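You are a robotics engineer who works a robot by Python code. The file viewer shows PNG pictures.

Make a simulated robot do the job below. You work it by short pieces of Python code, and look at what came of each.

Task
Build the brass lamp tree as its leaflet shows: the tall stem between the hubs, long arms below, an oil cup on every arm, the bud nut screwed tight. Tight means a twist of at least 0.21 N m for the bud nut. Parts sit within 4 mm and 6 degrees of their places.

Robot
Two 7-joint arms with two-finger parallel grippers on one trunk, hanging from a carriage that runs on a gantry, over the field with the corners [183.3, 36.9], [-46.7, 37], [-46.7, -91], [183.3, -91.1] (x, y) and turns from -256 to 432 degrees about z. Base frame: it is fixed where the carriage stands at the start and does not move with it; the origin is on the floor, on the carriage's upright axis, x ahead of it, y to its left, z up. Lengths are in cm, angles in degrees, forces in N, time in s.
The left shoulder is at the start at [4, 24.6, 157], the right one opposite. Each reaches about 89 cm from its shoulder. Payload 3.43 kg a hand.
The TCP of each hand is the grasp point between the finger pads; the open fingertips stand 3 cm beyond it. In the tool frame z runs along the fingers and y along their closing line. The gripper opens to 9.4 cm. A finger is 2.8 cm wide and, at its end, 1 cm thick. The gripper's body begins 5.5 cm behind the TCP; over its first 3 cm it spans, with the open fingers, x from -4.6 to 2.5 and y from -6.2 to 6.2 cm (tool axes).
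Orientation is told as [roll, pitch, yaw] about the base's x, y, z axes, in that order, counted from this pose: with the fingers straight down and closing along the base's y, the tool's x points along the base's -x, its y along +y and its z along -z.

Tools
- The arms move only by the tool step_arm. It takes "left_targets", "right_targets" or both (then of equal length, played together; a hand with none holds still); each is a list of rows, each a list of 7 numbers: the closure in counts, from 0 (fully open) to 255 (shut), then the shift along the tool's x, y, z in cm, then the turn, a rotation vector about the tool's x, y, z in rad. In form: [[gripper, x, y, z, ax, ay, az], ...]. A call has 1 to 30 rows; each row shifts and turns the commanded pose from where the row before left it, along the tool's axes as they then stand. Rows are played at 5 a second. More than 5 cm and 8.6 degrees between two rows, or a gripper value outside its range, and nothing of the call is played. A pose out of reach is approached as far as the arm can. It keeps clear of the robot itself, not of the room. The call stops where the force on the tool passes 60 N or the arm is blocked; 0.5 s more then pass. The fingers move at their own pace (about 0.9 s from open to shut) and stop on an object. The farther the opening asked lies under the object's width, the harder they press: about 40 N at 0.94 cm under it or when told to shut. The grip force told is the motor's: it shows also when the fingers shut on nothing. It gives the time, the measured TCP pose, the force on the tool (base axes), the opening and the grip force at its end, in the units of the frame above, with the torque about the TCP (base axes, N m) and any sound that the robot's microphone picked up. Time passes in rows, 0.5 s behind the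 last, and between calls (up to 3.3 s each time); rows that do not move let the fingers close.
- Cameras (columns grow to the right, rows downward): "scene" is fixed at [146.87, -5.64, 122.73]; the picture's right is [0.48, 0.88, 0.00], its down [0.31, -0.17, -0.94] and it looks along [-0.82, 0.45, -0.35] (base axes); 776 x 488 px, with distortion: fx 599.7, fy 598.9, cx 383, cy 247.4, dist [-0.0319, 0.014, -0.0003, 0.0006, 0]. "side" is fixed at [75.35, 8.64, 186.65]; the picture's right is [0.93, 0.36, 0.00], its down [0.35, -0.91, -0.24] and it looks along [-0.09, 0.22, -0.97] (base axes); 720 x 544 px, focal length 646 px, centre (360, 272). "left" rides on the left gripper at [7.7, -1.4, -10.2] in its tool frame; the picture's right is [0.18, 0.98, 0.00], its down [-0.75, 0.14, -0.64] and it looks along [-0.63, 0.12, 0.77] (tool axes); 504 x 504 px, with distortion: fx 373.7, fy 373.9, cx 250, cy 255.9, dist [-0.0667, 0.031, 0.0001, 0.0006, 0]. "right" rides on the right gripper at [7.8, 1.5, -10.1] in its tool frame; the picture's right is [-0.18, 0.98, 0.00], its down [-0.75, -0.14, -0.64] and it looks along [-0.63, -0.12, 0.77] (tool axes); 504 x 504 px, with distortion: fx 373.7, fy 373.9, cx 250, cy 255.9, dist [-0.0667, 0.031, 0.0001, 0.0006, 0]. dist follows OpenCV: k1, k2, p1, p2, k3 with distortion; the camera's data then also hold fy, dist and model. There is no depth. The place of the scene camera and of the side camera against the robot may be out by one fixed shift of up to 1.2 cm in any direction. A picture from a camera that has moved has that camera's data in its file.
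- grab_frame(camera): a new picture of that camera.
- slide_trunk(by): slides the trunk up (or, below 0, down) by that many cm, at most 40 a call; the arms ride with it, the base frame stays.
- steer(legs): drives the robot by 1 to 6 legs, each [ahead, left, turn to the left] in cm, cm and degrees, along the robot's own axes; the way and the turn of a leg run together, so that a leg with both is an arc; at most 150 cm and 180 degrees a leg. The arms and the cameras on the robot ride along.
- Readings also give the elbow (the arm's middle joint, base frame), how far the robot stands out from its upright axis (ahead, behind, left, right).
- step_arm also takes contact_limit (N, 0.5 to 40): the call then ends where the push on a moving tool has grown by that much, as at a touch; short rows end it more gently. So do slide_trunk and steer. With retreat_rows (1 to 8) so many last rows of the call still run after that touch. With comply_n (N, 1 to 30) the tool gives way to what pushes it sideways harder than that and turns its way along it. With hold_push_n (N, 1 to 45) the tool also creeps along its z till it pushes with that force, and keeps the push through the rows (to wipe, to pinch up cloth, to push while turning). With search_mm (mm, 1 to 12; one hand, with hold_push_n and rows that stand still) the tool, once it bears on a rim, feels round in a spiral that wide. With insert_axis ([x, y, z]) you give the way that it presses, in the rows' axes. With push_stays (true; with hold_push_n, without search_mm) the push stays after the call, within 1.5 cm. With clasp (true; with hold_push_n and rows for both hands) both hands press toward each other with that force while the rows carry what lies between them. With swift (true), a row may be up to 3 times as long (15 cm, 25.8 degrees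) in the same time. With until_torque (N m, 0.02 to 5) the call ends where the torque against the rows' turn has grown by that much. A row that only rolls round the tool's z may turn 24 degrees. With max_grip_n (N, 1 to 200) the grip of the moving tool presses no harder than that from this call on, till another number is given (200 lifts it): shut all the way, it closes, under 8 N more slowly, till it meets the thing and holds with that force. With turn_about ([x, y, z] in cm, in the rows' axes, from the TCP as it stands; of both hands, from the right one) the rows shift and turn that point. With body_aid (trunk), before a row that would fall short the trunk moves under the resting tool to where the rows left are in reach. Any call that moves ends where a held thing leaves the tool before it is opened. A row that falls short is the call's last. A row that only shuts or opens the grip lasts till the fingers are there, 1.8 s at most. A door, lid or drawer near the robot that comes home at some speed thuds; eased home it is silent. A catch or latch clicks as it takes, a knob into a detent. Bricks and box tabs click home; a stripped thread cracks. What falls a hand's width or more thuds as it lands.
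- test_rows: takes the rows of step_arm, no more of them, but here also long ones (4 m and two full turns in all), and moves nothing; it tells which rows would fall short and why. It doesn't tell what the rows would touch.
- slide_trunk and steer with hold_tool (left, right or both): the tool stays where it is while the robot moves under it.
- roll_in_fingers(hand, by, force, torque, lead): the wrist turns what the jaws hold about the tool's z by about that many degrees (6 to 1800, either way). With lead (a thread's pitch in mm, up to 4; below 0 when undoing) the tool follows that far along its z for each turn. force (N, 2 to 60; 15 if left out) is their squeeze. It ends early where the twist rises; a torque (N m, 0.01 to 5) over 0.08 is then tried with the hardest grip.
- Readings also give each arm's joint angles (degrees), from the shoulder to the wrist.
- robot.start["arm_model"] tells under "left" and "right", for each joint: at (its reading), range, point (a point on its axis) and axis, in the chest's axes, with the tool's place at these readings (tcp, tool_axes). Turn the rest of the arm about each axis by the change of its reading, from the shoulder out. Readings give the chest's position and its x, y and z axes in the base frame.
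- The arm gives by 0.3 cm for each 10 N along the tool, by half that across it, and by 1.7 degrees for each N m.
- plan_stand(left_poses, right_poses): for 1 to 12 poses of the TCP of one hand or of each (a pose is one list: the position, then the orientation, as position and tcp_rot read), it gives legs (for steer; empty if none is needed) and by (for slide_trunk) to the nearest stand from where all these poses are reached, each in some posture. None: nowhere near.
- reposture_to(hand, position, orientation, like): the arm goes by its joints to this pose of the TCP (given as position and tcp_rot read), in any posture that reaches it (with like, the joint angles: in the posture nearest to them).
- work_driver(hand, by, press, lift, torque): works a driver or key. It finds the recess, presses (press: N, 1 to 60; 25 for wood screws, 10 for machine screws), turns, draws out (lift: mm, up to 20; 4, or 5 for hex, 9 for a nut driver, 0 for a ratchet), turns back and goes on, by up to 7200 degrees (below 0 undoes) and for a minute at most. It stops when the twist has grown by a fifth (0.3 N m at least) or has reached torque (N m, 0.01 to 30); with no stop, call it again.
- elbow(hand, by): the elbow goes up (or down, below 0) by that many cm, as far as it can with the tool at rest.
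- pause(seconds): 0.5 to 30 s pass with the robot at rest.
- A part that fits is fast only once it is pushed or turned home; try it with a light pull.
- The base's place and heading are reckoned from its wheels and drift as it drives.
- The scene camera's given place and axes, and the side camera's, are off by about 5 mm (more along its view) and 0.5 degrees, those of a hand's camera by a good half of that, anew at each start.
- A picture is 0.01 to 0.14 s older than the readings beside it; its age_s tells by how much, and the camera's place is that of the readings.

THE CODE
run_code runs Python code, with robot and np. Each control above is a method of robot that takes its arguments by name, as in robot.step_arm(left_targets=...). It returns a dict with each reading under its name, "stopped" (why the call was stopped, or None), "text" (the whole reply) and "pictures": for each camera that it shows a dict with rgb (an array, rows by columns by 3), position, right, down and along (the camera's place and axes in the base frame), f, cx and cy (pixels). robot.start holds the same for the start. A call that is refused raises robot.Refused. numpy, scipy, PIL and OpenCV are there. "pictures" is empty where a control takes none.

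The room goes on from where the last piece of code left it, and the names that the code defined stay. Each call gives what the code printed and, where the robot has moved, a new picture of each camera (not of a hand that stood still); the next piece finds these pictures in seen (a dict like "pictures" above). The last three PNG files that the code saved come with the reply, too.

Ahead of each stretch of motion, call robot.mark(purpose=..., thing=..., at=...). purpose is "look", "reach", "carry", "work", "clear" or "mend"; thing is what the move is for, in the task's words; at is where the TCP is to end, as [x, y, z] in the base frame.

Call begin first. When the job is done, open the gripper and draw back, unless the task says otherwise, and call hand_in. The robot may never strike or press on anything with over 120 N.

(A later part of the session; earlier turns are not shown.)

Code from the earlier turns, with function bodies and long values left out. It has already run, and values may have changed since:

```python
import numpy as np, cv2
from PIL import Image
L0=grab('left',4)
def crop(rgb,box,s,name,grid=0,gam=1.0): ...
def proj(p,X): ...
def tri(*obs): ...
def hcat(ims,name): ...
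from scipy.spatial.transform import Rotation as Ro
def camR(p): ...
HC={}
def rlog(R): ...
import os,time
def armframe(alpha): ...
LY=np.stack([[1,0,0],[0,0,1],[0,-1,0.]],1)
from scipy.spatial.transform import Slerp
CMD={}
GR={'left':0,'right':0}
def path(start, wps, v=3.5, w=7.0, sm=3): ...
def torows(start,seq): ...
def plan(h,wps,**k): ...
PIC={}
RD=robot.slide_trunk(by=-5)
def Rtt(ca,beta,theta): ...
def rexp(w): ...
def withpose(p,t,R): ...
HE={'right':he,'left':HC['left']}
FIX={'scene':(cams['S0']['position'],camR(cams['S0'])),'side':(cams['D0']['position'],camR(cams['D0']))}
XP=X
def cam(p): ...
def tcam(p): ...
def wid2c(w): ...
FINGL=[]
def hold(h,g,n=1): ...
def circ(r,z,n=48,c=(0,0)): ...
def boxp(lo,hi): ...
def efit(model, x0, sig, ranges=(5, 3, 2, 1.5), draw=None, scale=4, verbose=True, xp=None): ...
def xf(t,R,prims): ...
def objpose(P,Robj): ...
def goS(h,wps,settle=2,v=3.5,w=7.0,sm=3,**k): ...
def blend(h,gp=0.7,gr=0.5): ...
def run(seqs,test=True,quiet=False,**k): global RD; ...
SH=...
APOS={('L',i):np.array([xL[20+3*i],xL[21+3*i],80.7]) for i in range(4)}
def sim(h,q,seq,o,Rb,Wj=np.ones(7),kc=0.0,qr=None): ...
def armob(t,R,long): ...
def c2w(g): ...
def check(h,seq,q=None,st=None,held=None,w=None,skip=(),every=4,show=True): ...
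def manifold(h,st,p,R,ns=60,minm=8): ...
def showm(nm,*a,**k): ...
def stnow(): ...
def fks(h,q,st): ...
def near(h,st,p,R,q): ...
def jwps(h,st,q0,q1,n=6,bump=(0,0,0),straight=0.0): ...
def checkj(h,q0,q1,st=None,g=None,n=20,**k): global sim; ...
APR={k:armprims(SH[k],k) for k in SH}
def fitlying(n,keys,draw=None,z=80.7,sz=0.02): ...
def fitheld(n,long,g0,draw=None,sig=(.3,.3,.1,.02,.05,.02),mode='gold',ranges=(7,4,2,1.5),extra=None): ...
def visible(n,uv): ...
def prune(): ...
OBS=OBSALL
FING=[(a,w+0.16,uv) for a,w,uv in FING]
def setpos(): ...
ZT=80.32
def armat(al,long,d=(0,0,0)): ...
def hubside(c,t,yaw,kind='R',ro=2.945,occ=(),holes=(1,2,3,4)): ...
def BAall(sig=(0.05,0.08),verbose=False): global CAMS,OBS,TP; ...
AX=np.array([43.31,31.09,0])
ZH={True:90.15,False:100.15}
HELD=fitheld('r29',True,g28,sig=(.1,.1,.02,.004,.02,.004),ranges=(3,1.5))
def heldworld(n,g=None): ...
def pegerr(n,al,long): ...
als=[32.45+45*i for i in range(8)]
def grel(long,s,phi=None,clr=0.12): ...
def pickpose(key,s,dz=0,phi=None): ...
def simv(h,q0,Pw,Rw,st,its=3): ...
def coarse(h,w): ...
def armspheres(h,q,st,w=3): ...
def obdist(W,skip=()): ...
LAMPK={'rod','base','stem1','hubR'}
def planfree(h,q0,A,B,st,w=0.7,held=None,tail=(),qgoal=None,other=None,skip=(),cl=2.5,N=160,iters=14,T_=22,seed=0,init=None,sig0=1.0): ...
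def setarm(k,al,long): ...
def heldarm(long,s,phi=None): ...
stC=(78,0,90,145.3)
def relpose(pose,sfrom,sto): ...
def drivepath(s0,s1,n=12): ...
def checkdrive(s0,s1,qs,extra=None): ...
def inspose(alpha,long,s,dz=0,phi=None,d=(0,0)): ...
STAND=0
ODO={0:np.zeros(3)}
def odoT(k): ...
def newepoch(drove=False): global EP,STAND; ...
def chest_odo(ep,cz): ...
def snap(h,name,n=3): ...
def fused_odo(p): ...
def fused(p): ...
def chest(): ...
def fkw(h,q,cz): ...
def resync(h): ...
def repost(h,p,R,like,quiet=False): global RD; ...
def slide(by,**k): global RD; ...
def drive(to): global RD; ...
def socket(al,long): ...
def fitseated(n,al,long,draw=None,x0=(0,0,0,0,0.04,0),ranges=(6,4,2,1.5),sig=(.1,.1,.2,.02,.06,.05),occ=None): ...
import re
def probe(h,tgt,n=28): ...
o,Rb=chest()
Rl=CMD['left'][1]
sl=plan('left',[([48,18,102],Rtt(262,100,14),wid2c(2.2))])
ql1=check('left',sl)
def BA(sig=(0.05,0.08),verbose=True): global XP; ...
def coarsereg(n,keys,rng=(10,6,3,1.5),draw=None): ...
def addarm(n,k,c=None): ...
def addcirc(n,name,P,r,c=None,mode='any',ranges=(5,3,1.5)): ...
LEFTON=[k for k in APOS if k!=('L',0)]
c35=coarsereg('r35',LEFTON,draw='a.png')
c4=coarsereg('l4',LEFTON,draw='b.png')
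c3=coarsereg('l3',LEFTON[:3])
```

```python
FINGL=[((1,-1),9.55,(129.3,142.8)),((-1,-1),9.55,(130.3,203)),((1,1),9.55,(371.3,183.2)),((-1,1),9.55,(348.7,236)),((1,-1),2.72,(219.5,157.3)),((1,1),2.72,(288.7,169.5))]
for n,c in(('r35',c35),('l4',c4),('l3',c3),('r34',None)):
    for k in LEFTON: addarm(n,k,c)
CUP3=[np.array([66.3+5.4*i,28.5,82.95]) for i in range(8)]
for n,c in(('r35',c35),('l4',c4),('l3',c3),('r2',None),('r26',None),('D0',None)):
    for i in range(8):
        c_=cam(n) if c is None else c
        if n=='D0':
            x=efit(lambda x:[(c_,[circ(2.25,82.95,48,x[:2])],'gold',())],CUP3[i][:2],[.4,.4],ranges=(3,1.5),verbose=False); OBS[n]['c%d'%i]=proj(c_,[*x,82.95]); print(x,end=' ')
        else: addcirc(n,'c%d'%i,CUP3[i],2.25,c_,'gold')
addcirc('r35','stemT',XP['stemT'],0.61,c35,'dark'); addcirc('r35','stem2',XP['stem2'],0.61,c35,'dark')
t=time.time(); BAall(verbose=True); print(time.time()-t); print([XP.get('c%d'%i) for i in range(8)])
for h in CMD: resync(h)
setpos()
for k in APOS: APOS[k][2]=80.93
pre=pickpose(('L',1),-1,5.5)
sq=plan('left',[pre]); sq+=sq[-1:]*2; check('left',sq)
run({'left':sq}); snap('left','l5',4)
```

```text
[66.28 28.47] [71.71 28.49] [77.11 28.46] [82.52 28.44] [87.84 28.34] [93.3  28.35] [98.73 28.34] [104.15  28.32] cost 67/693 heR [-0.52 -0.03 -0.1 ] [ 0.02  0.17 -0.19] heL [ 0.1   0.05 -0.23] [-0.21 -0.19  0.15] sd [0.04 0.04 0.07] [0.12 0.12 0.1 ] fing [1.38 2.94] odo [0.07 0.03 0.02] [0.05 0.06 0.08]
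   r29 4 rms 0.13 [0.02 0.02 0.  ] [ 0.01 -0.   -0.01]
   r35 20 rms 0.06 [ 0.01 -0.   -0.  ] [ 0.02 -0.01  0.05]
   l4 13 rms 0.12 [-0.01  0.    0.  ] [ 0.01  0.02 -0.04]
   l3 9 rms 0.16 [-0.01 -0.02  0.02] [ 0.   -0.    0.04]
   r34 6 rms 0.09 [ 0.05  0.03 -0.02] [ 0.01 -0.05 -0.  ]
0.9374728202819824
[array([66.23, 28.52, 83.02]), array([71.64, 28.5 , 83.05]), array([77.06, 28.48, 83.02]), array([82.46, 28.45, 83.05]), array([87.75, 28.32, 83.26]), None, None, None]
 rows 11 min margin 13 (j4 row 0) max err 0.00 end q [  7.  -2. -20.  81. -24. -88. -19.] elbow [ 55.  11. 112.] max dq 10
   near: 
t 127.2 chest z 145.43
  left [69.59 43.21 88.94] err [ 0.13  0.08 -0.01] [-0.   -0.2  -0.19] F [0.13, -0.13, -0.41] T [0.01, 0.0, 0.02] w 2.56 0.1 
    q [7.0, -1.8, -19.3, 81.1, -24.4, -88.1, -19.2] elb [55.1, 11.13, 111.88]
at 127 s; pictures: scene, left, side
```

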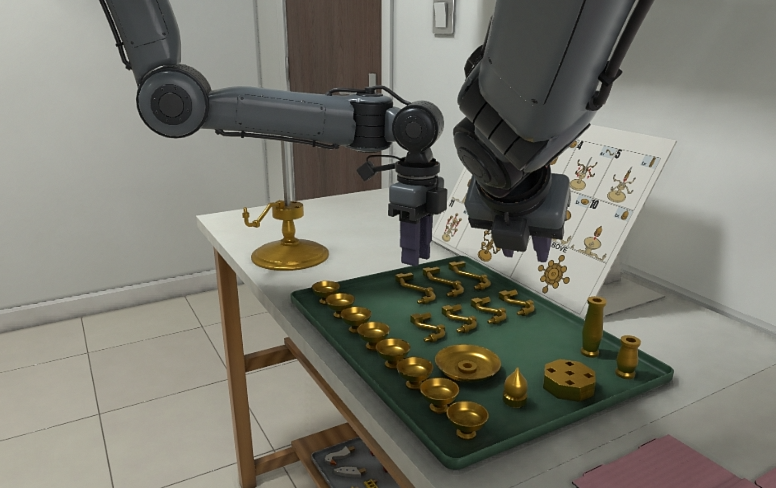

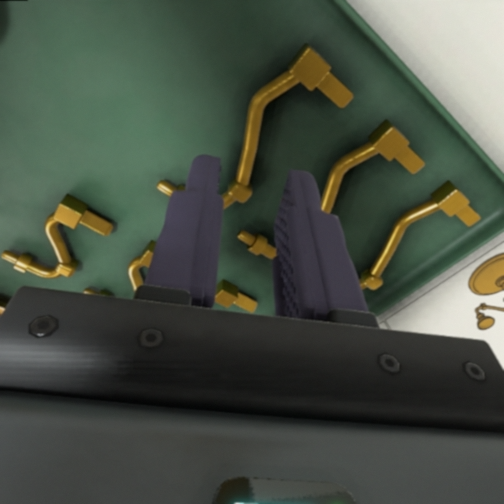

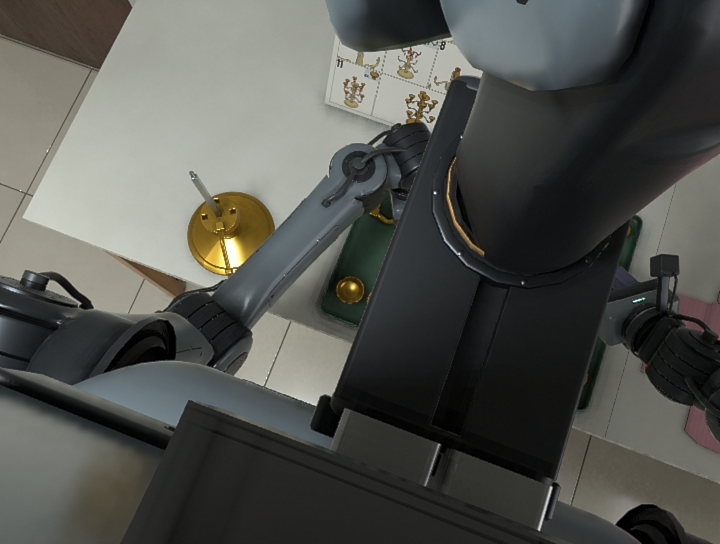

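```python
for k in LEFTON: addarm('l5',k)
BAall(verbose=True)
CNT=[100]
def sn(h,n=4): CNT[0]+=1; nm='%s%d'%(h[0],CNT[0]); snap(h,nm,n); return nm
def pick_arm(h,key,s,phi=None,view=None):
    global HELD
    L=key[0]=='L'; view=sn(h) if view is None else view
    x=fitlying(view,[key],z=ZT+0.61); APOS[key]=np.array([x[0],x[1],ZT+0.61]); resync(h)
    pp,Rp=pickpose(key,s,phi=phi)
    r=goS(h,[(pp+[0,0,0.8],Rp,wid2c(1.7),0.6),(pp,Rp,None,0.25)],sm=2,contact_limit=5); n1=sn(h)
    r=run({h:hold(h,255,1)}); n2=sn(h)
    t,R=fused(PIC[n1]); g0=(R.T@(APOS[key]-t),R.T@LY)
    def fh(n,g,sig,draw=None):
        c=tcam(n); up=R.T@np.array([0,0,1.]); e1=R.T@np.array([1.,0,0]); e2=np.cross(up,e1); gp=g[1].T@(np.array([0,0,2.45])-g[0])
        def pose(x): Rr=g[1]@rexp([0,x[3],0]); return g[0]+g[1]@gp-Rr@gp+x[0]*e1+x[1]*e2+x[2]*up,Rr
        return pose(efit(lambda x:[(c,xf(*pose(x),APR[L]),'gold',())],np.zeros(4),sig,ranges=(7,4,2,1.5),draw=draw))
    g1=fh(n1,g0,[.3,.3,.03,.05]); g2=fh(n2,g1,[.3,.3,.01,.08],'a.png')
    for g in(g0,g1,g2): print(g[0],np.degrees(rlog(g0[1].T@g[1])))
    HELD=g2; return g2
pick_arm('left',('L',1),-1,view='l5')
```

```text
cost 73/717 heR [-0.53 -0.04 -0.09] [ 0.01  0.19 -0.19] heL [ 0.07  0.04 -0.17] [-0.24 -0.17  0.13] sd [0.04 0.03 0.06] [0.1  0.11 0.09] fing [1.38 2.95] odo [ 0.09  0.02 -0.01] [0.04 0.05 0.07]
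   r35 20 rms 0.07 [-0.01  0.01  0.  ] [ 0.02 -0.01  0.05]
   l4 13 rms 0.16 [-0.04 -0.01  0.02] [ 0.03  0.05 -0.04]
   l3 9 rms 0.21 [ 0.01 -0.02  0.03] [ 0.01 -0.03  0.04]
   r34 6 rms 0.12 [ 0.04  0.03 -0.02] [ 0.02 -0.05  0.02]
   l5 9 rms 0.18 [ 0.05 -0.   -0.05] [-0.01  0.    0.01]
fit n 358 rms 0.34 x [65.057, 43.793, 0.264, 80.949] sd [0.004, 0.005, 0.071, 0.014]
t 130.6 chest z 145.43
  left [69.37 43.13 83.47] err [-0.06 -0.02  0.02] [0.21 0.22 0.31] F [-0.16, 0.04, -0.06] T [-0.01, 0.0, -0.02] w 2.13 0.1 
    q [9.7, 0.6, -24.3, 70.6, -21.2, -78.3, -17.8] elb [53.9, 12.39, 112.01]
t 131.6 chest z 145.43
  left [69.36 43.14 83.46] err [-0.03  0.01 -0.  ] [0.11 0.12 0.22] F [-0.16, 0.0, 0.13] T [-0.03, 0.0, 0.02] w 0.61 40.2 
    q [9.7, 0.6, -24.3, 70.6, -21.1, -78.3, -17.8] elb [53.51, 12.38, 112.54]
fit n 394 rms 0.39 x [0.13, 0.033, -0.023, 0.006] sd [0.005, 0.005, 0.012, 0.001]
fit n 348 rms 0.37 x [-0.032, 0.047, 0.001, -0.012] sd [0.004, 0.005, 0.007, 0.001]
[3.5  2.59 2.55] [0. 0. 0.]
[3.39 2.54 2.58] [ 0.    0.35 -0.  ]
[3.36 2.64 2.58] [-0.   -0.35  0.  ]
at 132 s; pictures: scene, left, side, a.png
```

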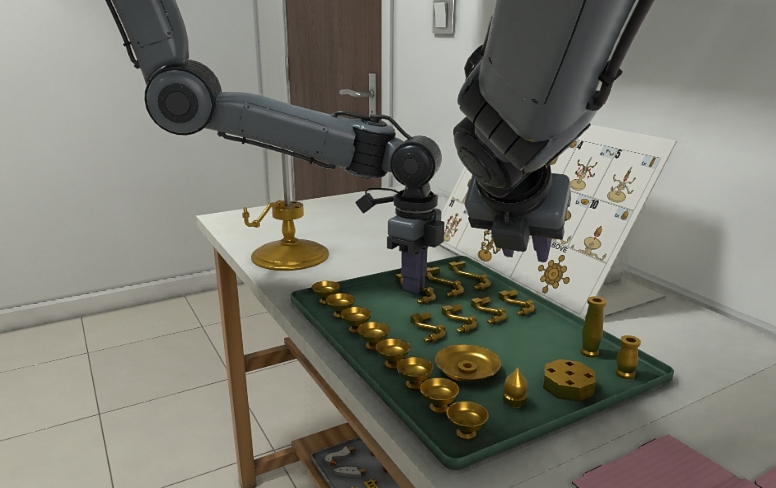

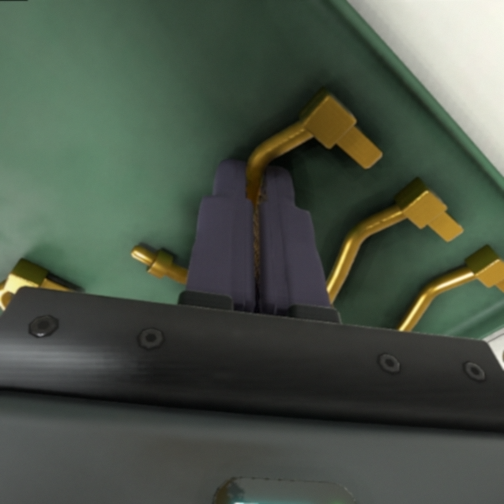

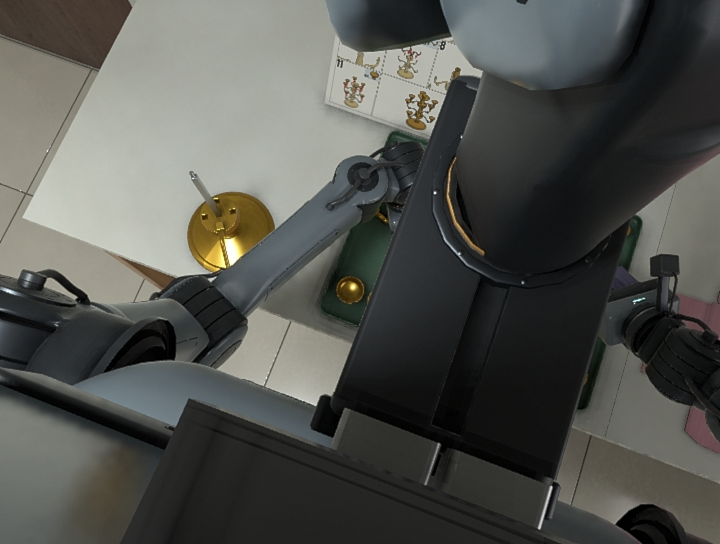

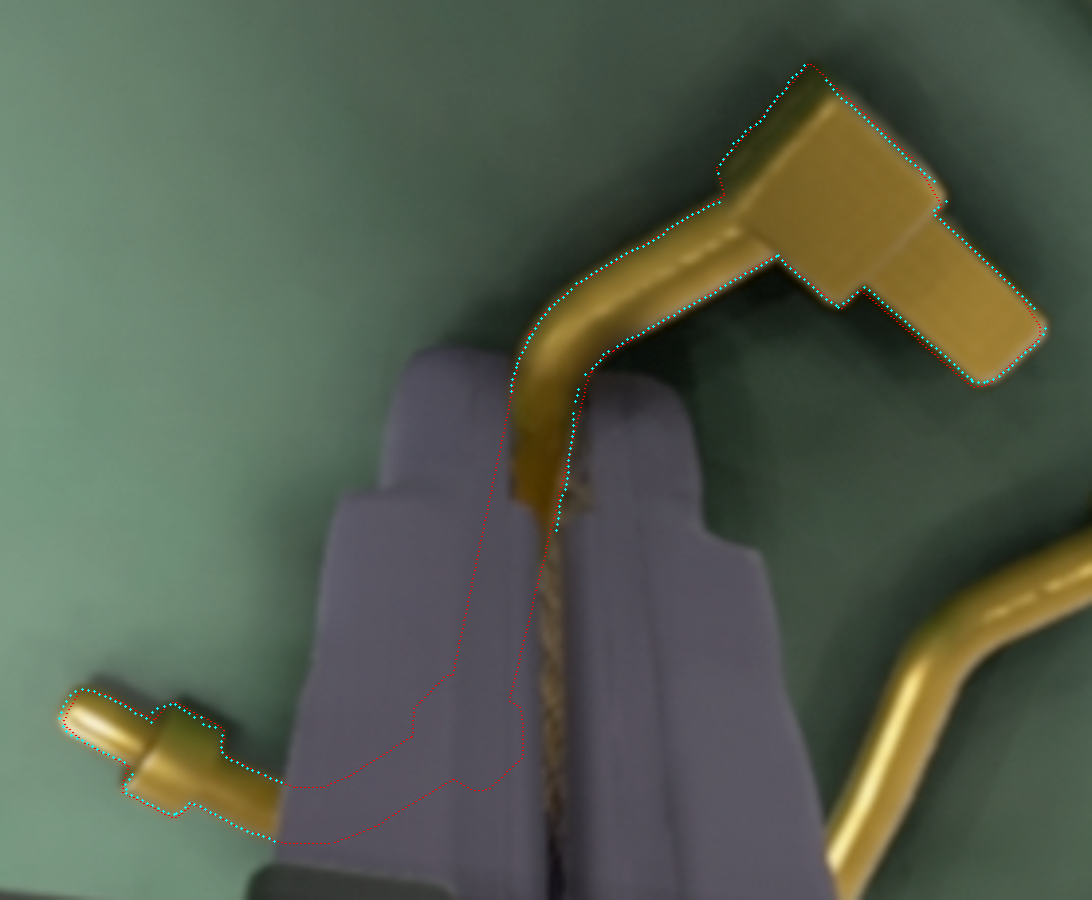

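```python
def other(h): o='left' if h=='right' else 'right'; return armspheres(o,RD[o+'_joint angles'],stnow())
def plan_carry(h,key,s,al,phi=None,view=(1.5,1,4.5),cl=4,lift=3.5,**k):
    L=key[0]=='L'; p,R=CMD[h]; st=stnow(); o,Rb=chest(); hd=heldarm(L,s,phi); sk=('%s%d'%key,)
    up=(p+[0,0,lift],R); q=sim(h,RD[h+'_joint angles'],path((p,R,255),[up]),o,Rb)[-1][0]
    vw=armat(al,L,view); tail=[armat(al,L,(0,0,z)) for z in(2.2,0)]
    w_=planfree(h,q,up,vw,st,held=hd,tail=tail,other=other(h),skip=sk,cl=cl,**k)
    sq=plan(h,[(p+[0,0,1],R,255,1.0),up+(255,2.2)]+w_); sq+=sq[-1:]*2
    q=check(h,sq,held=hd,w=0.7,skip=sk); check(h,path(sq[-1],tail,v=1),q,held=hd,w=0.7,skip=sk)
    print(robot.test_rows(**{h+'_targets':torows(CMD[h],sq[::2][:30])})['text'])
    return sq
sq=plan_carry('left',('L',1),-1,als[2],iters=18)
```

```text
plan cost 60.4 clear 2.5 margin 16 [[76, 44, 100], [73, 48, 108], [59, 55, 105], [50, 58, 101], [43, 49, 98]]
 rows 36 min margin 9 (j5 row 31) max err 0.00 end q [ 13.  48. -39.  38. -71.  79.  93.] elbow [ 29.  11. 122.] max dq 12
   near: held-tray 0.4@0, fing-tray 0.5@0, held-table 0.7@0, fing-table 0.8@0, held-L2 1.7@0, held-rod 2.5@33, held-hubR 2.6@33, fing-L2 3.2@0, held-S1 3.8@0
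 rows 8 min margin 13 (j5 row 0) max err 0.00 end q [ 16.  44. -51.  31. -55.  86. 102.] elbow [ 31.  13. 121.] max dq 4
   near: held-hubR -1.5@6, held-stem1 0.6@7, held-rod 0.8@5, fing-hubR 1.6@7, held-A302 3.0@5
every row is in reach
at 132 s; pictures: scene, side
```

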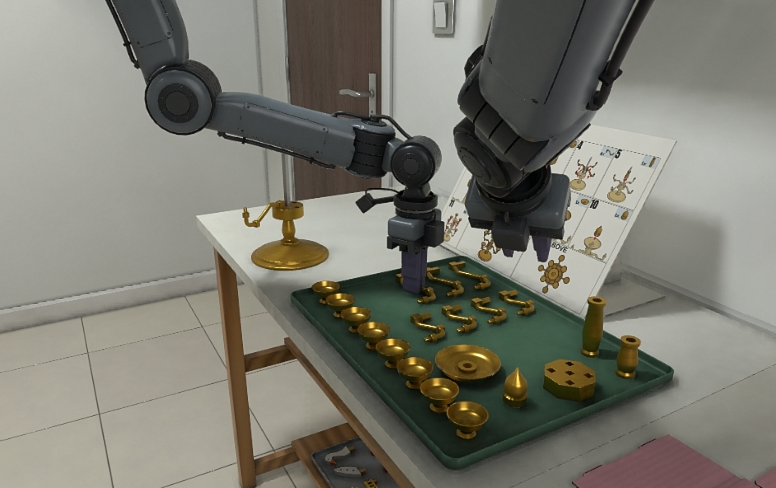

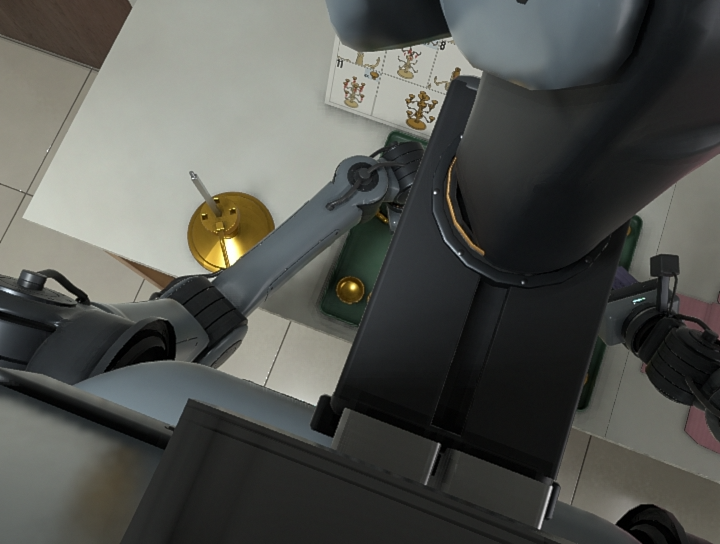

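```python
SQ=[plan_carry('left',('L',1),-1,als[2],iters=20,seed=s_,T_=28,sig0=0.8,qgoal=np.array([0,51,-38,53,-28,77,128.])) for s_ in(1,2,3)]
```

```text
plan cost 62.7 clear 2.5 margin 29 [[67, 44, 92], [67, 48, 99], [67, 55, 104], [61, 60, 107], [47, 58, 106], [37, 49, 103], [36, 39, 97]]
 rows 37 min margin 23 (j2 row 1) max err 0.00 end q [ -1.  53. -32.  55. -37.  75. 125.] elbow [ 27.   6. 124.] max dq 10
   near: held-tray 0.4@0, fing-tray 0.5@0, held-table 0.7@0, fing-table 0.8@0, held-L2 1.7@0, held-rod 2.5@34, held-hubR 2.6@34, fing-L2 3.2@0, held-S1 3.8@0
 rows 8 min margin 35 (j6 row 7) max err 0.00 end q [  6.  47. -43.  44. -32.  80. 124.] elbow [ 29.   8. 121.] max dq 3
   near: held-hubR -1.5@6, held-stem1 0.6@7, held-rod 0.8@5, fing-hubR 1.6@7, held-A302 3.0@5
every row is in reach
 plan cost 64.7 clear 2.5 margin 27 [[68, 48, 96], [61, 54, 104], [48, 58, 106], [37, 57, 105], [32, 53, 102], [33, 46, 99], [36, 38, 96]]
 rows 40 min margin 23 (j2 row 1) max err 0.00 end q [ -1.  53. -32.  56. -34.  75. 127.] elbow [ 27.   6. 124.] max dq 10
   near: held-tray 0.4@0, fing-tray 0.5@0, held-table 0.7@0, fing-table 0.8@0, held-L2 1.7@0, held-rod 2.5@37, held-hubR 2.6@37, fing-L2 3.2@0, held-S1 3.8@0
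 rows 8 min margin 35 (j6 row 7) max err 0.00 end q [  5.  48. -43.  45. -30.  80. 126.] elbow [ 29.   8. 121.] max dq 3
   near: held-hubR -1.5@6, held-stem1 0.6@7, held-rod 0.8@5, fing-hubR 1.6@7, held-A302 3.0@5
every row is in reach
 plan cost 60.5 clear 2.5 margin 28 [[68, 47, 93], [65, 51, 100], [59, 56, 105], [52, 58, 107], [45, 57, 104], [40, 50, 100], [37, 39, 96]]
 rows 37 min margin 23 (j2 row 1) max err 0.00 end q [ -0.  53. -32.  55. -39.  75. 123.] elbow [ 27.   6. 123.] max dq 9
   near: held-tray 0.4@0, fing-tray 0.5@0, held-table 0.7@0, fing-table 0.8@0, held-L2 1.7@0, held-rod 2.5@34, held-hubR 2.6@34, fing-L2 3.2@0, held-S1 3.8@0
 rows 8 min margin 35 (j6 row 7) max err 0.00 end q [  6.  47. -43.  44. -34.  80. 123.] elbow [ 29.   9. 121.] max dq 3
   near: held-hubR -1.5@6, held-stem1 0.6@7, held-rod 0.8@5, fing-hubR 1.6@7, held-A302 3.0@5
every row is in reach
at 132 s; pictures: scene, side
```

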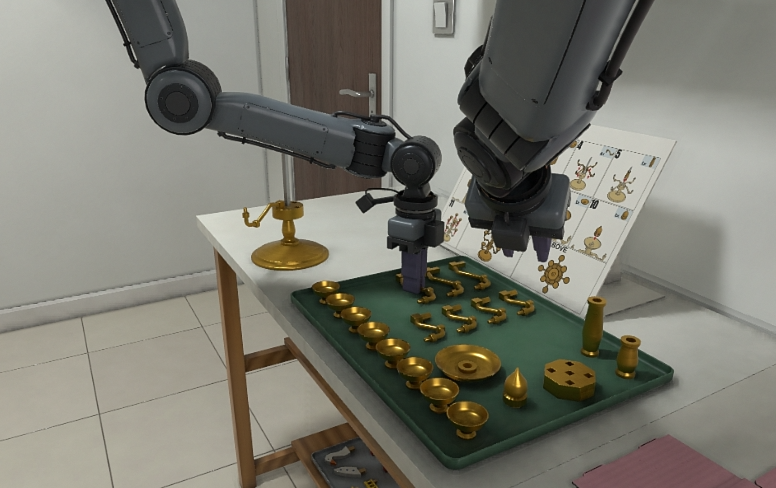

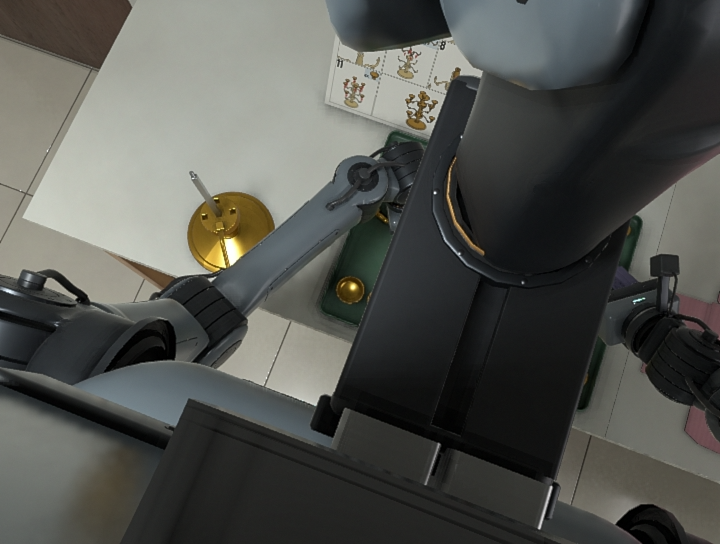

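```python
def retime(h,sq,nmax=29):
    wp=[(p,R,g) for p,R,g in sq]; P_=[CMD[h]+(GR[h],)]+wp
    dp=np.array([np.linalg.norm(b[0]-a[0]) for a,b in zip(P_[:-1],P_[1:])]); dr=np.array([np.degrees(np.linalg.norm(rlog(b[1]@a[1].T))) for a,b in zip(P_[:-1],P_[1:])])
    while len(dp)>1 and dp[-1]<1e-6 and dr[-1]<1e-4: dp,dr,P_=dp[:-1],dr[:-1],P_[:-1]
    n=len(dp)
    if n<=nmax: return P_[1:]
    need=np.maximum(dp/4.8,dr/8.3)
    for f in np.linspace(1,0.3,71):
        dt=np.maximum(need,f)
        if dt.sum()<=nmax: break
    T_=np.r_[0,np.cumsum(dt)]; ts=np.linspace(0,T_[-1],int(np.ceil(T_[-1]))+1)[1:]
    RR=Slerp(T_,Ro.from_matrix(np.array([a[1] for a in P_])))(np.clip(ts,0,T_[-1])).as_matrix()
    return [(np.array([np.interp(t,T_,[a[0][i] for a in P_]) for i in range(3)]),R,float(np.interp(t,T_,[a[2] for a in P_]))) for t,R in zip(ts,RR)]
def sweep(h,sq,**k):
    s=retime(h,sq); s=s+s[-1:]*max(1,min(2,30-len(s))); return run({h:s},**k)
sq=retime('left',SQ[2]); check('left',sq,held=heldarm(True,-1),w=0.7,skip=('L1',))
robot.mark(purpose='carry',thing='long arm',at=armat(als[2],True)[0].tolist())
sweep('left',sq); n=sn('left')
crop(PIC[n],(200,0,504,320),3,'a.png',20,0.8)
```

```text
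rows 29 min margin 23 (j2 row 0) max err 0.00 end q [  0.  52. -31.  54. -42.  75. 120.] elbow [ 27.   6. 123.] max dq 10
   near: held-tray 0.6@0, fing-tray 0.7@0, held-table 0.9@0, fing-table 1.1@0, held-L2 1.8@0, held-rod 2.5@28, held-hubR 2.6@28, fing-L2 3.2@0, held-S1 3.8@0
t 137.7 chest z 145.2
  left [36.02 35.97 95.35] err [-0.04  0.11 -0.04] [-0.3   0.03 -0.15] F [0.5, 0.0, -1.5] T [-0.01, -0.01, 0.05] w 0.61 40.3 
    q [0.0, 52.7, -31.7, 54.5, -40.2, 75.1, 122.5] elb [26.86, 6.2, 123.65]
at 138 s; pictures: scene, left, side, a.png
```

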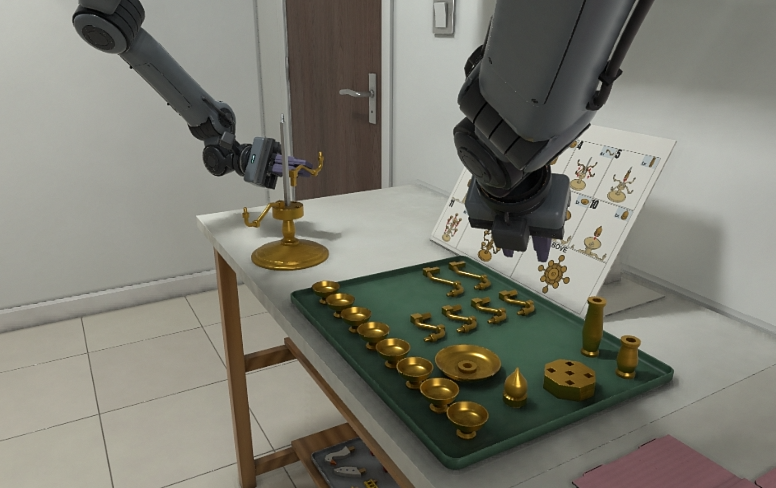

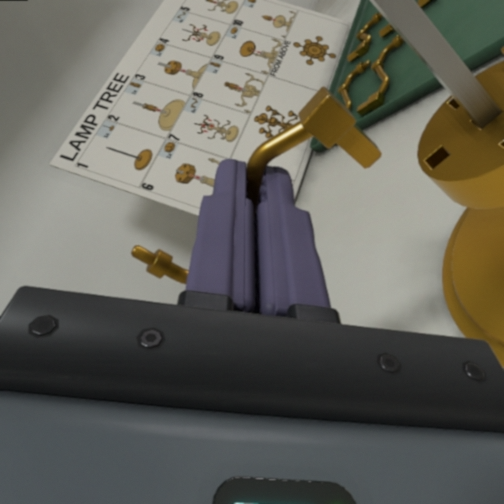

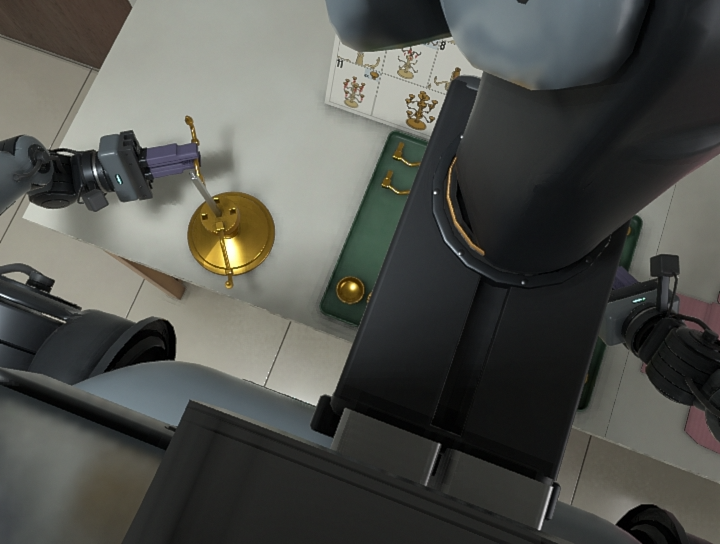

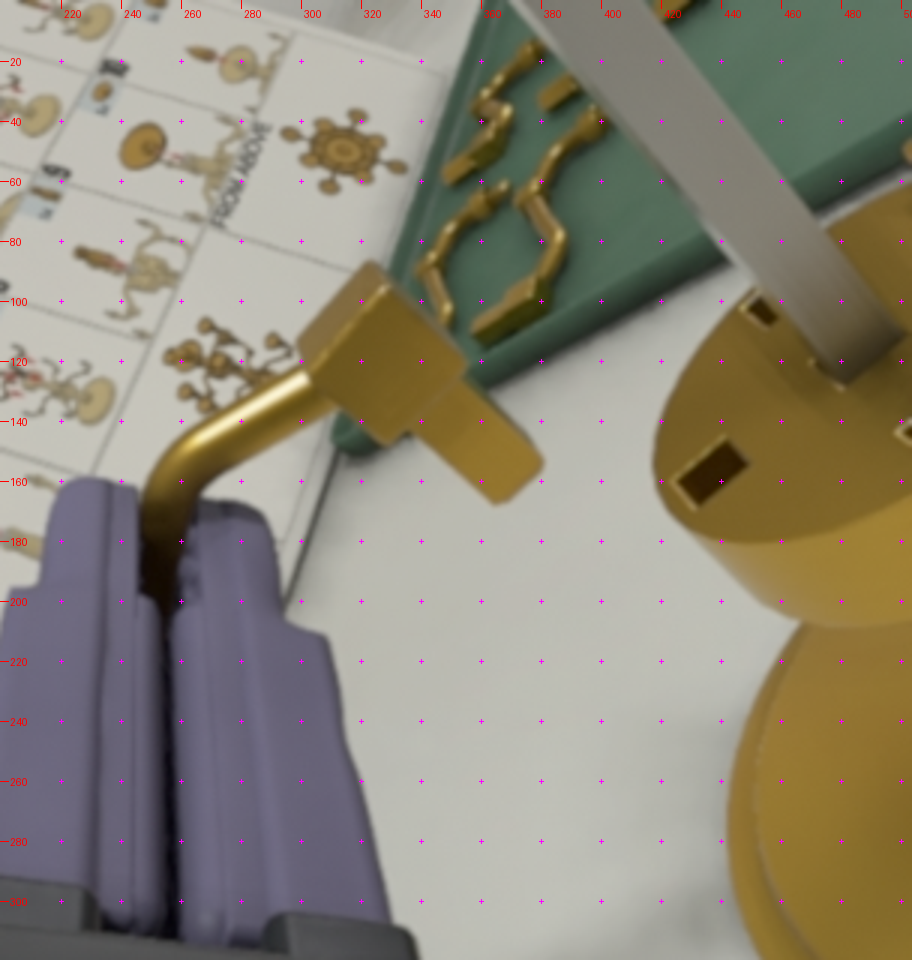

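```python
def seated_occ(long):
    o=[]
    for k in LAMPK:
        if k[0]=='A':
            a=int(k[1:]); al=min(als,key=lambda b:abs(b-a)); L=als.index(al)%2==0
            if L==long: o+=xf(*socket(al,L),[boxp((-0.7,-0.7,0),(0.7,0.7,1.45))]+APR[L][2:])
    return o
def fithub(n,long,draw=None,x0=None,sig=(.12,.12,.08,0.7),held=True):
    c=cam(n); occ=seated_occ(long)+(xf(*heldworld(n),APR[long]) if held else []); kind='R' if long else 'O'; ro=2.945 if long else RO_
    def m(x):
        t=x[:3]; o=hubside(c,t,x[3],kind,ro,occ=occ); return [(o[0][0],o[0][1],'gold',list(o[0][3])+(xf(AX+[0,0,0],np.eye(3),[np.vstack([circ(7.3,80),circ(7.3,81)])]) if long else []))]+[(a,b,'dark',d) for a,b,_,d in o[1:]]
    xp=[*AX[:2],ZH[long],32.45]
    return efit(m,xp if x0 is None else x0,sig,draw=draw,ranges=(6,3,2,1.5),xp=xp)
def relerr(n,al,long,x):
    t,R=heldworld(n); a=al+x[3]-32.45; A=armframe(a); return A.T@(t+R@[0,0,-1.78]-(x[:3]+2.2*A[:,0])),np.degrees(rlog(A.T@R))
def armon(x,al,d): A=armframe(al+x[3]-32.45); return objpose(x[:3]+A@(np.array([2.2,0,0])+d),A)
def refit_held(n,long,draw=None):
    global HELD
    g=fitheld(n,long,HELD,draw,sig=(.1,.1,.02,.004,.02,.004),ranges=(3,1.5)); print(' held moved',g[0]-HELD[0],np.degrees(rlog(HELD[1].T@g[1]))); HELD=g
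al=als[2]; refit_held(n,True); x=fithub(n,True); print(relerr(n,al,True,x)); resync('left')
goS('left',[armon(x,al,(0.2,0.1,3.1)),armon(x,al,(0,0,2.15))+(255,0.6)],v=1.5); n=sn('left')
x=fithub(n,True,'a.png',x0=x); print(relerr(n,al,True,x)); crop(PIC[n],(280,60,480,260),5,'b.png',10,0.8)
```

```text
fit n 334 rms 0.42 x [0.023, 0.008, 0.026, -0.002, -0.006, 0.004] sd [0.006, 0.005, 0.012, 0.003, 0.001, 0.002]
 held moved [0.01 0.03 0.04] [-0.12 -0.35  0.22]
fit n 160 rms 0.24 x [43.508, 31.142, 90.049, 32.356] sd [0.033, 0.023, 0.026, 0.208]
(array([1.65, 1.15, 2.76]), array([ 0.06, -0.11,  0.17]))
t 139.4 chest z 145.2
  left [37.93 35.16 92.98] err [ 0.05 -0.05  0.03] [0.13 0.29 0.14] F [-0.43, -0.32, -0.85] T [-0.01, 0.03, -0.01] w 0.61 39.9 
    q [1.0, 50.0, -34.9, 52.1, -38.5, 75.2, 120.9] elb [28.17, 6.56, 122.19]
fit n 192 rms 0.29 x [43.447, 31.175, 90.061, 31.311] sd [0.015, 0.015, 0.013, 0.208]
(array([-0.11, -0.02,  0.36]), array([ 0.17, -0.27,  1.19]))
at 139 s; pictures: scene, left, side, a.png, b.png
```

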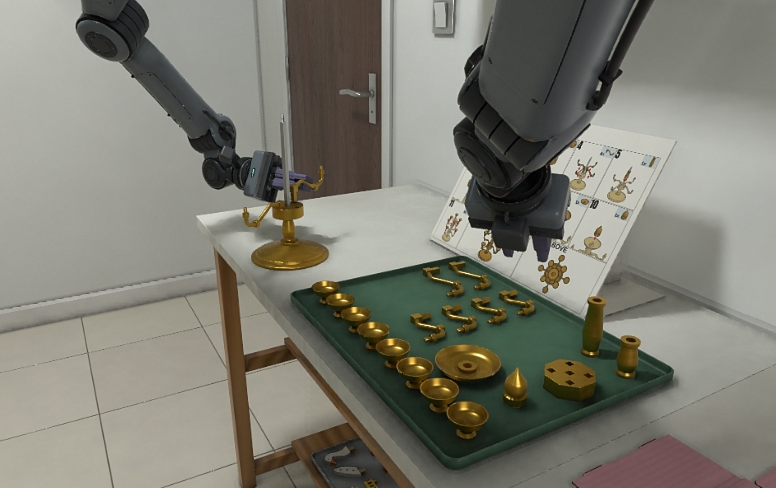

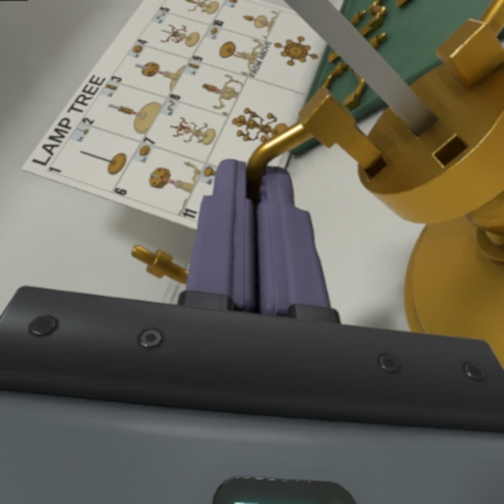

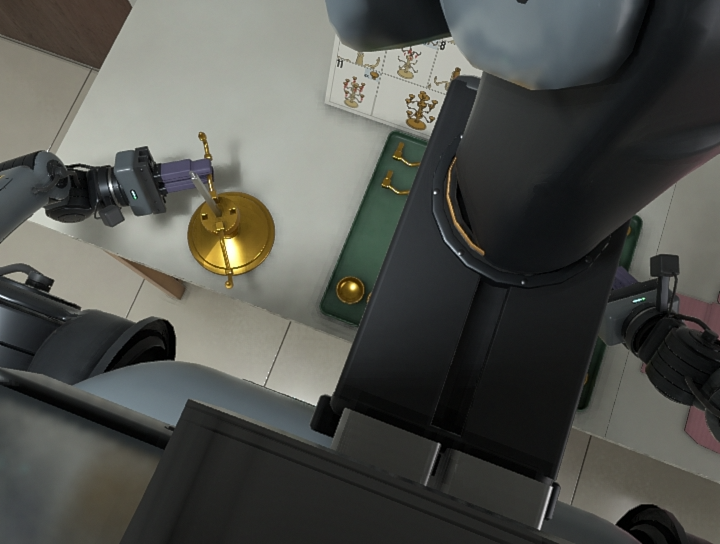

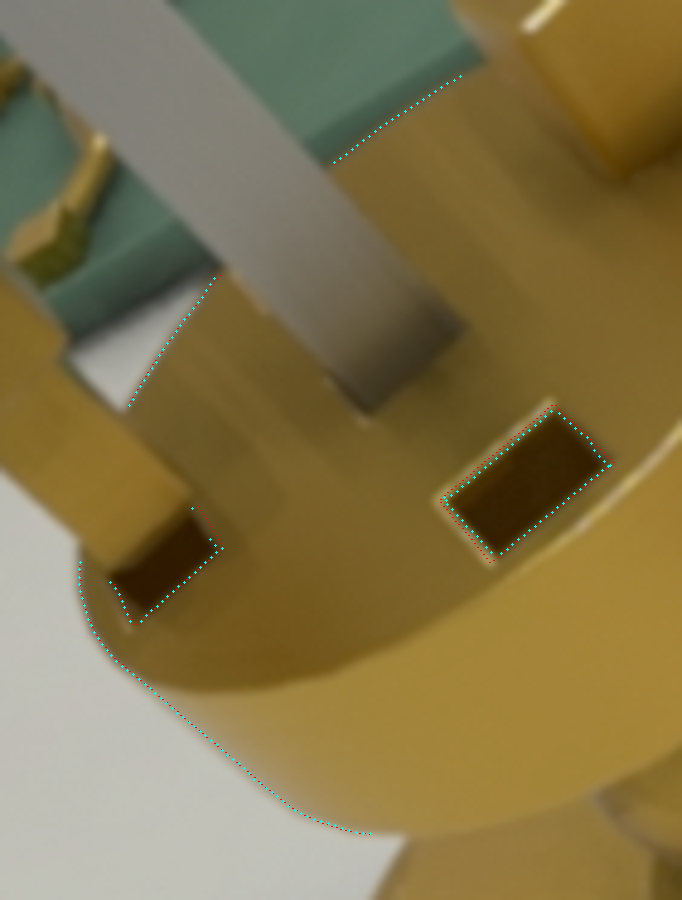

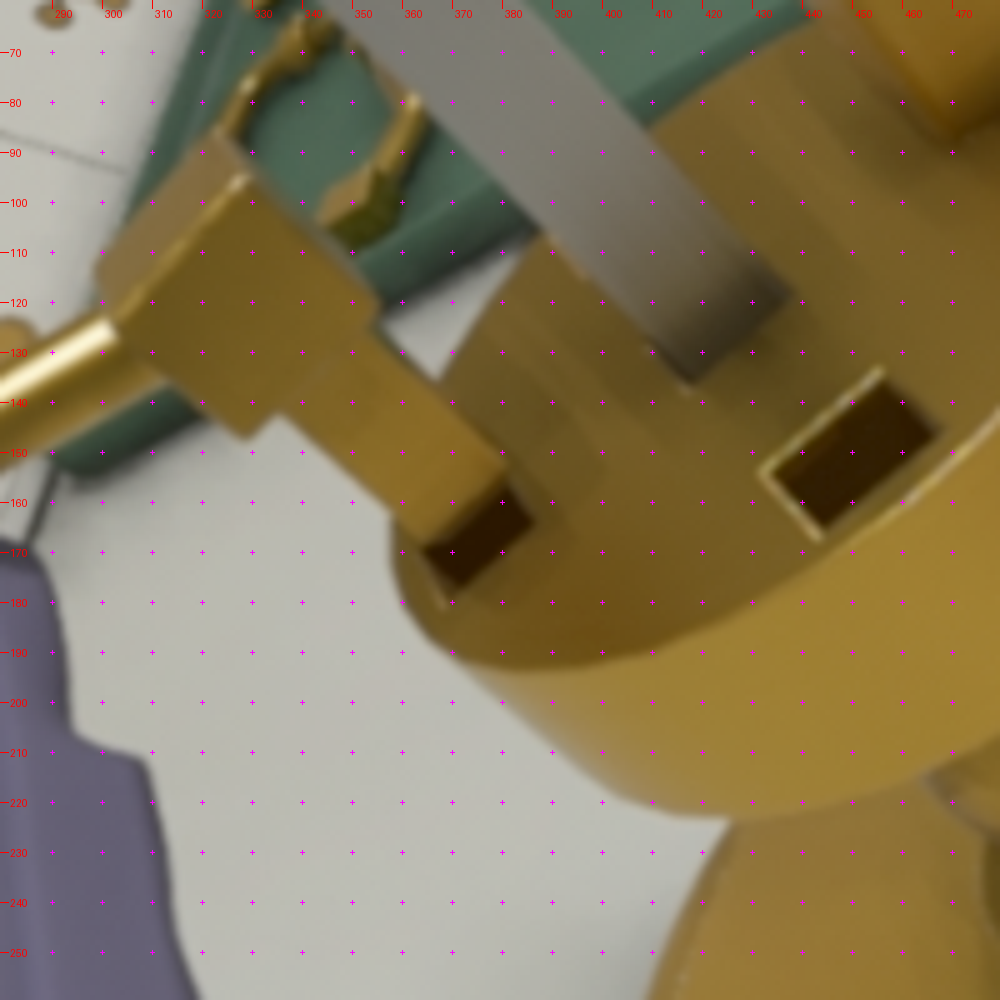

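```python
def insert_peg(h,al,long,e,x,lim=7):
    blend(h,1,0); p,R=CMD[h]; d=armframe(al)@np.array([-e[0],-e[1],0]); z0=e[2]
    r=goS(h,[(p+d-[0,0,0.1],R,255,0.08),(p+d-[0,0,z0+0.4],R,255,0.15),(p+d-[0,0,z0+1.4],R,255,0.3),(p+d-[0,0,z0+2.1],R,255,0.15)],sm=1,contact_limit=lim,settle=2); n=sn(h); out=relerr(n,al,long,x); print(out); return n,out
n,out=insert_peg('left',al,True,(-0.09,-0.02,0.36),x)
crop(PIC[n],(240,40,440,240),4,'a.png',10,0.8)
```

```text
t 143.2 chest z 145.2 
  ! stopped in row 16 (left hand): the force on the tool changed by as much as was asked; the commanded pose now lies on the row's line, as far along as the tool got
  left [37.82 35.28 90.83] err [0. 0. 0.] [0. 0. 0.] F [-1.1, 1.0, 1.8] T [-0.01, -0.02, 0.01] w 0.61 40.3 
    q [7.2, 47.0, -43.9, 43.0, -34.8, 80.8, 122.0] elb [29.67, 8.98, 121.09]
(array([ 0.03, -0.01, -1.74]), array([-0.27,  0.17,  1.2 ]))
at 143 s; pictures: scene, left, side, a.png
```

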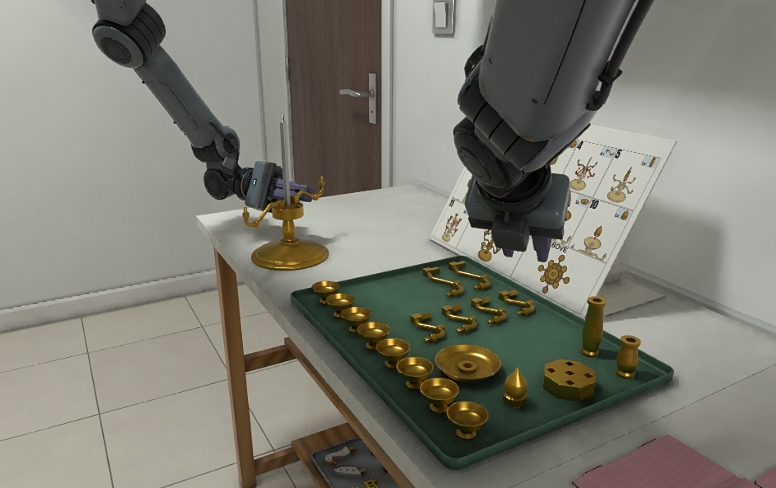

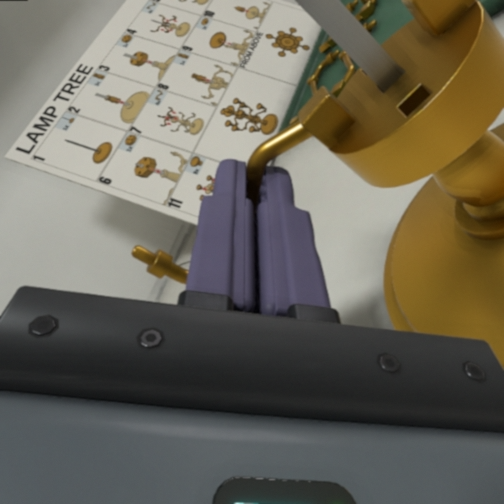

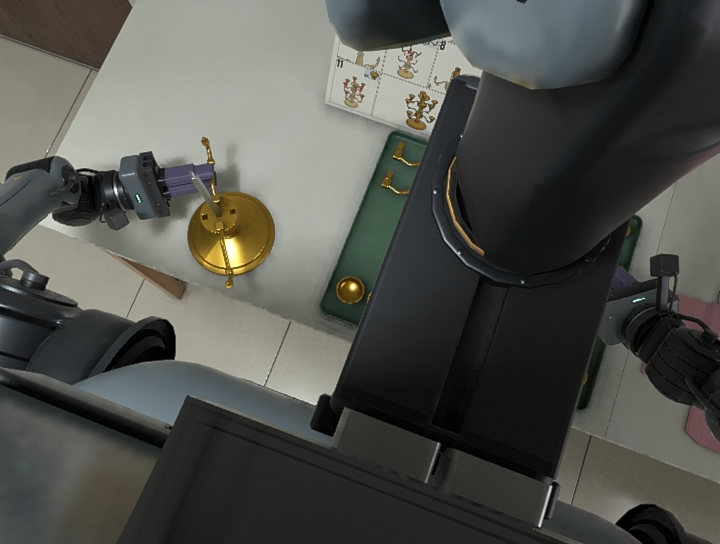

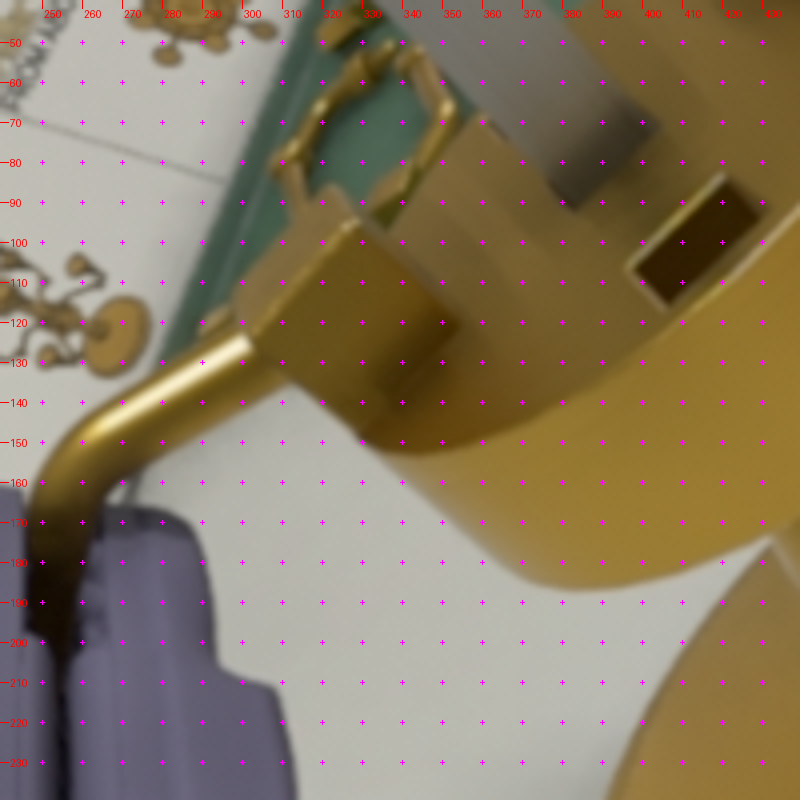

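```python
setarm(('L',1),als[2],True)
def plan_back(h,al,goal,tail=(),wend=2.1,back=4.5,rise=0.8,st=None,**k):
    p,R=CMD[h]; v=armframe(al)[:,1]; st=stnow() if st is None else st; o,Rb=chest()
    lead=[(p+1.5*v,R,None,1.0),(p+back*v+[0,0,rise],R,None,2.2)]; q=sim(h,RD[h+'_joint angles'],path((p,R,0),lead),o,Rb)[-1][0]
    w_=planfree(h,q,lead[-1][:2],goal,st,w=2.2,tail=tail,other=other(h),**k)
    w_=[a+(None,) for a in w_[:-1]]+[w_[-1]+(wid2c(wend),)]
    sq=retime(h,path((p,R,wid2c(1.7)),lead+w_)); q=check(h,sq,skip=('A%d'%round(al),))
    return sq,q
st=stnow()
showm('pick','left',st,*pickpose(('L',2),-1,5,phi=6),minm=12); showm('212.5','left',st,*inspose(als[4],True,-1,2,phi=6),minm=12)
out=[plan_back('left',als[2],pickpose(('L',2),-1,5.5,phi=6),tail=[pickpose(('L',2),-1,z,phi=6) for z in(2.5,0)],cl=4,iters=18,T_=28,seed=s_,sig0=0.8,qgoal=np.array([15,-1,-25,65,-25,-85,-15.])) for s_ in(1,2)]
```

```text
pick
    [  67.    2. -114.   52.  -63.   -5.   81.] m21 elbow [ 54.  35. 131.] cl 20
    [ 61.   4. -99.  49. -68. -16.  72.] m16 elbow [ 53.  33. 128.] cl 17
    [ 37.   2. -38.  48. -70. -69.  36.] m14 elbow [ 54.  26. 119.] cl 10
    [ 19.  -8. -28.  62.  31. -88. -65.] m15 elbow [ 59.  18. 115.] cl 16
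    [ 21. -11. -27.  59.  45. -86. -79.] m12 elbow [ 61.  18. 115.] cl 17
    [ 19.  -5. -25.  65.  -1. -89. -37.] m18 elbow [ 57.  17. 114.] cl 13
    [ 28.  -1. -25.  55. -56. -82.  15.] m22 elbow [ 55.  22. 117.] cl 11
    [ 20.  -4. -23.  65. -16. -89. -24.] m19 elbow [ 56.  18. 114.] cl 13
    [ 22.  -3. -22.  62. -32. -88. -10.] m20 elbow [ 56.  19. 115.] cl 12
212.5
    [-36.  13. -18.  84.  60.  30. 155.] m17 elbow [ 46. -13. 117.] cl 18
    [-40.   1.  -0.  88.  36.  39. 142.] m24 elbow [ 52. -15. 117.] cl 18
    [-40.  -7.  11.  89.  18.  42. 131.] m16 elbow [ 57. -15. 117.] cl 18
 plan cost 63.0 clear 2.2 margin 12 [[36, 35, 98], [40, 40, 103], [45, 47, 103], [51, 51, 99], [57, 50, 95], [62, 48, 92], [68, 49, 90]]
 rows 27 min margin 12 (j5 row 26) max err 0.00 end q [ 58.   5. -89.  48. -72. -25.  67.] elbow [ 53.  33. 127.] max dq 9
   near: fing-hubR 1.4@0, fing-stem1 3.7@0, fing-rod 3.8@0
 plan cost 63.4 clear 2.1 margin 13 [[36, 38, 100], [41, 44, 106], [48, 47, 105], [53, 49, 100], [57, 49, 96], [61, 49, 93], [68, 49, 90]]
 rows 28 min margin 13 (j5 row 27) max err 0.00 end q [ 59.   5. -93.  49. -71. -21.  70.] elbow [ 53.  33. 128.] max dq 7
   near: fing-hubR 1.4@0, fing-stem1 3.7@0, fing-rod 3.8@0
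at 143 s; pictures: none, as the robot has not moved
```

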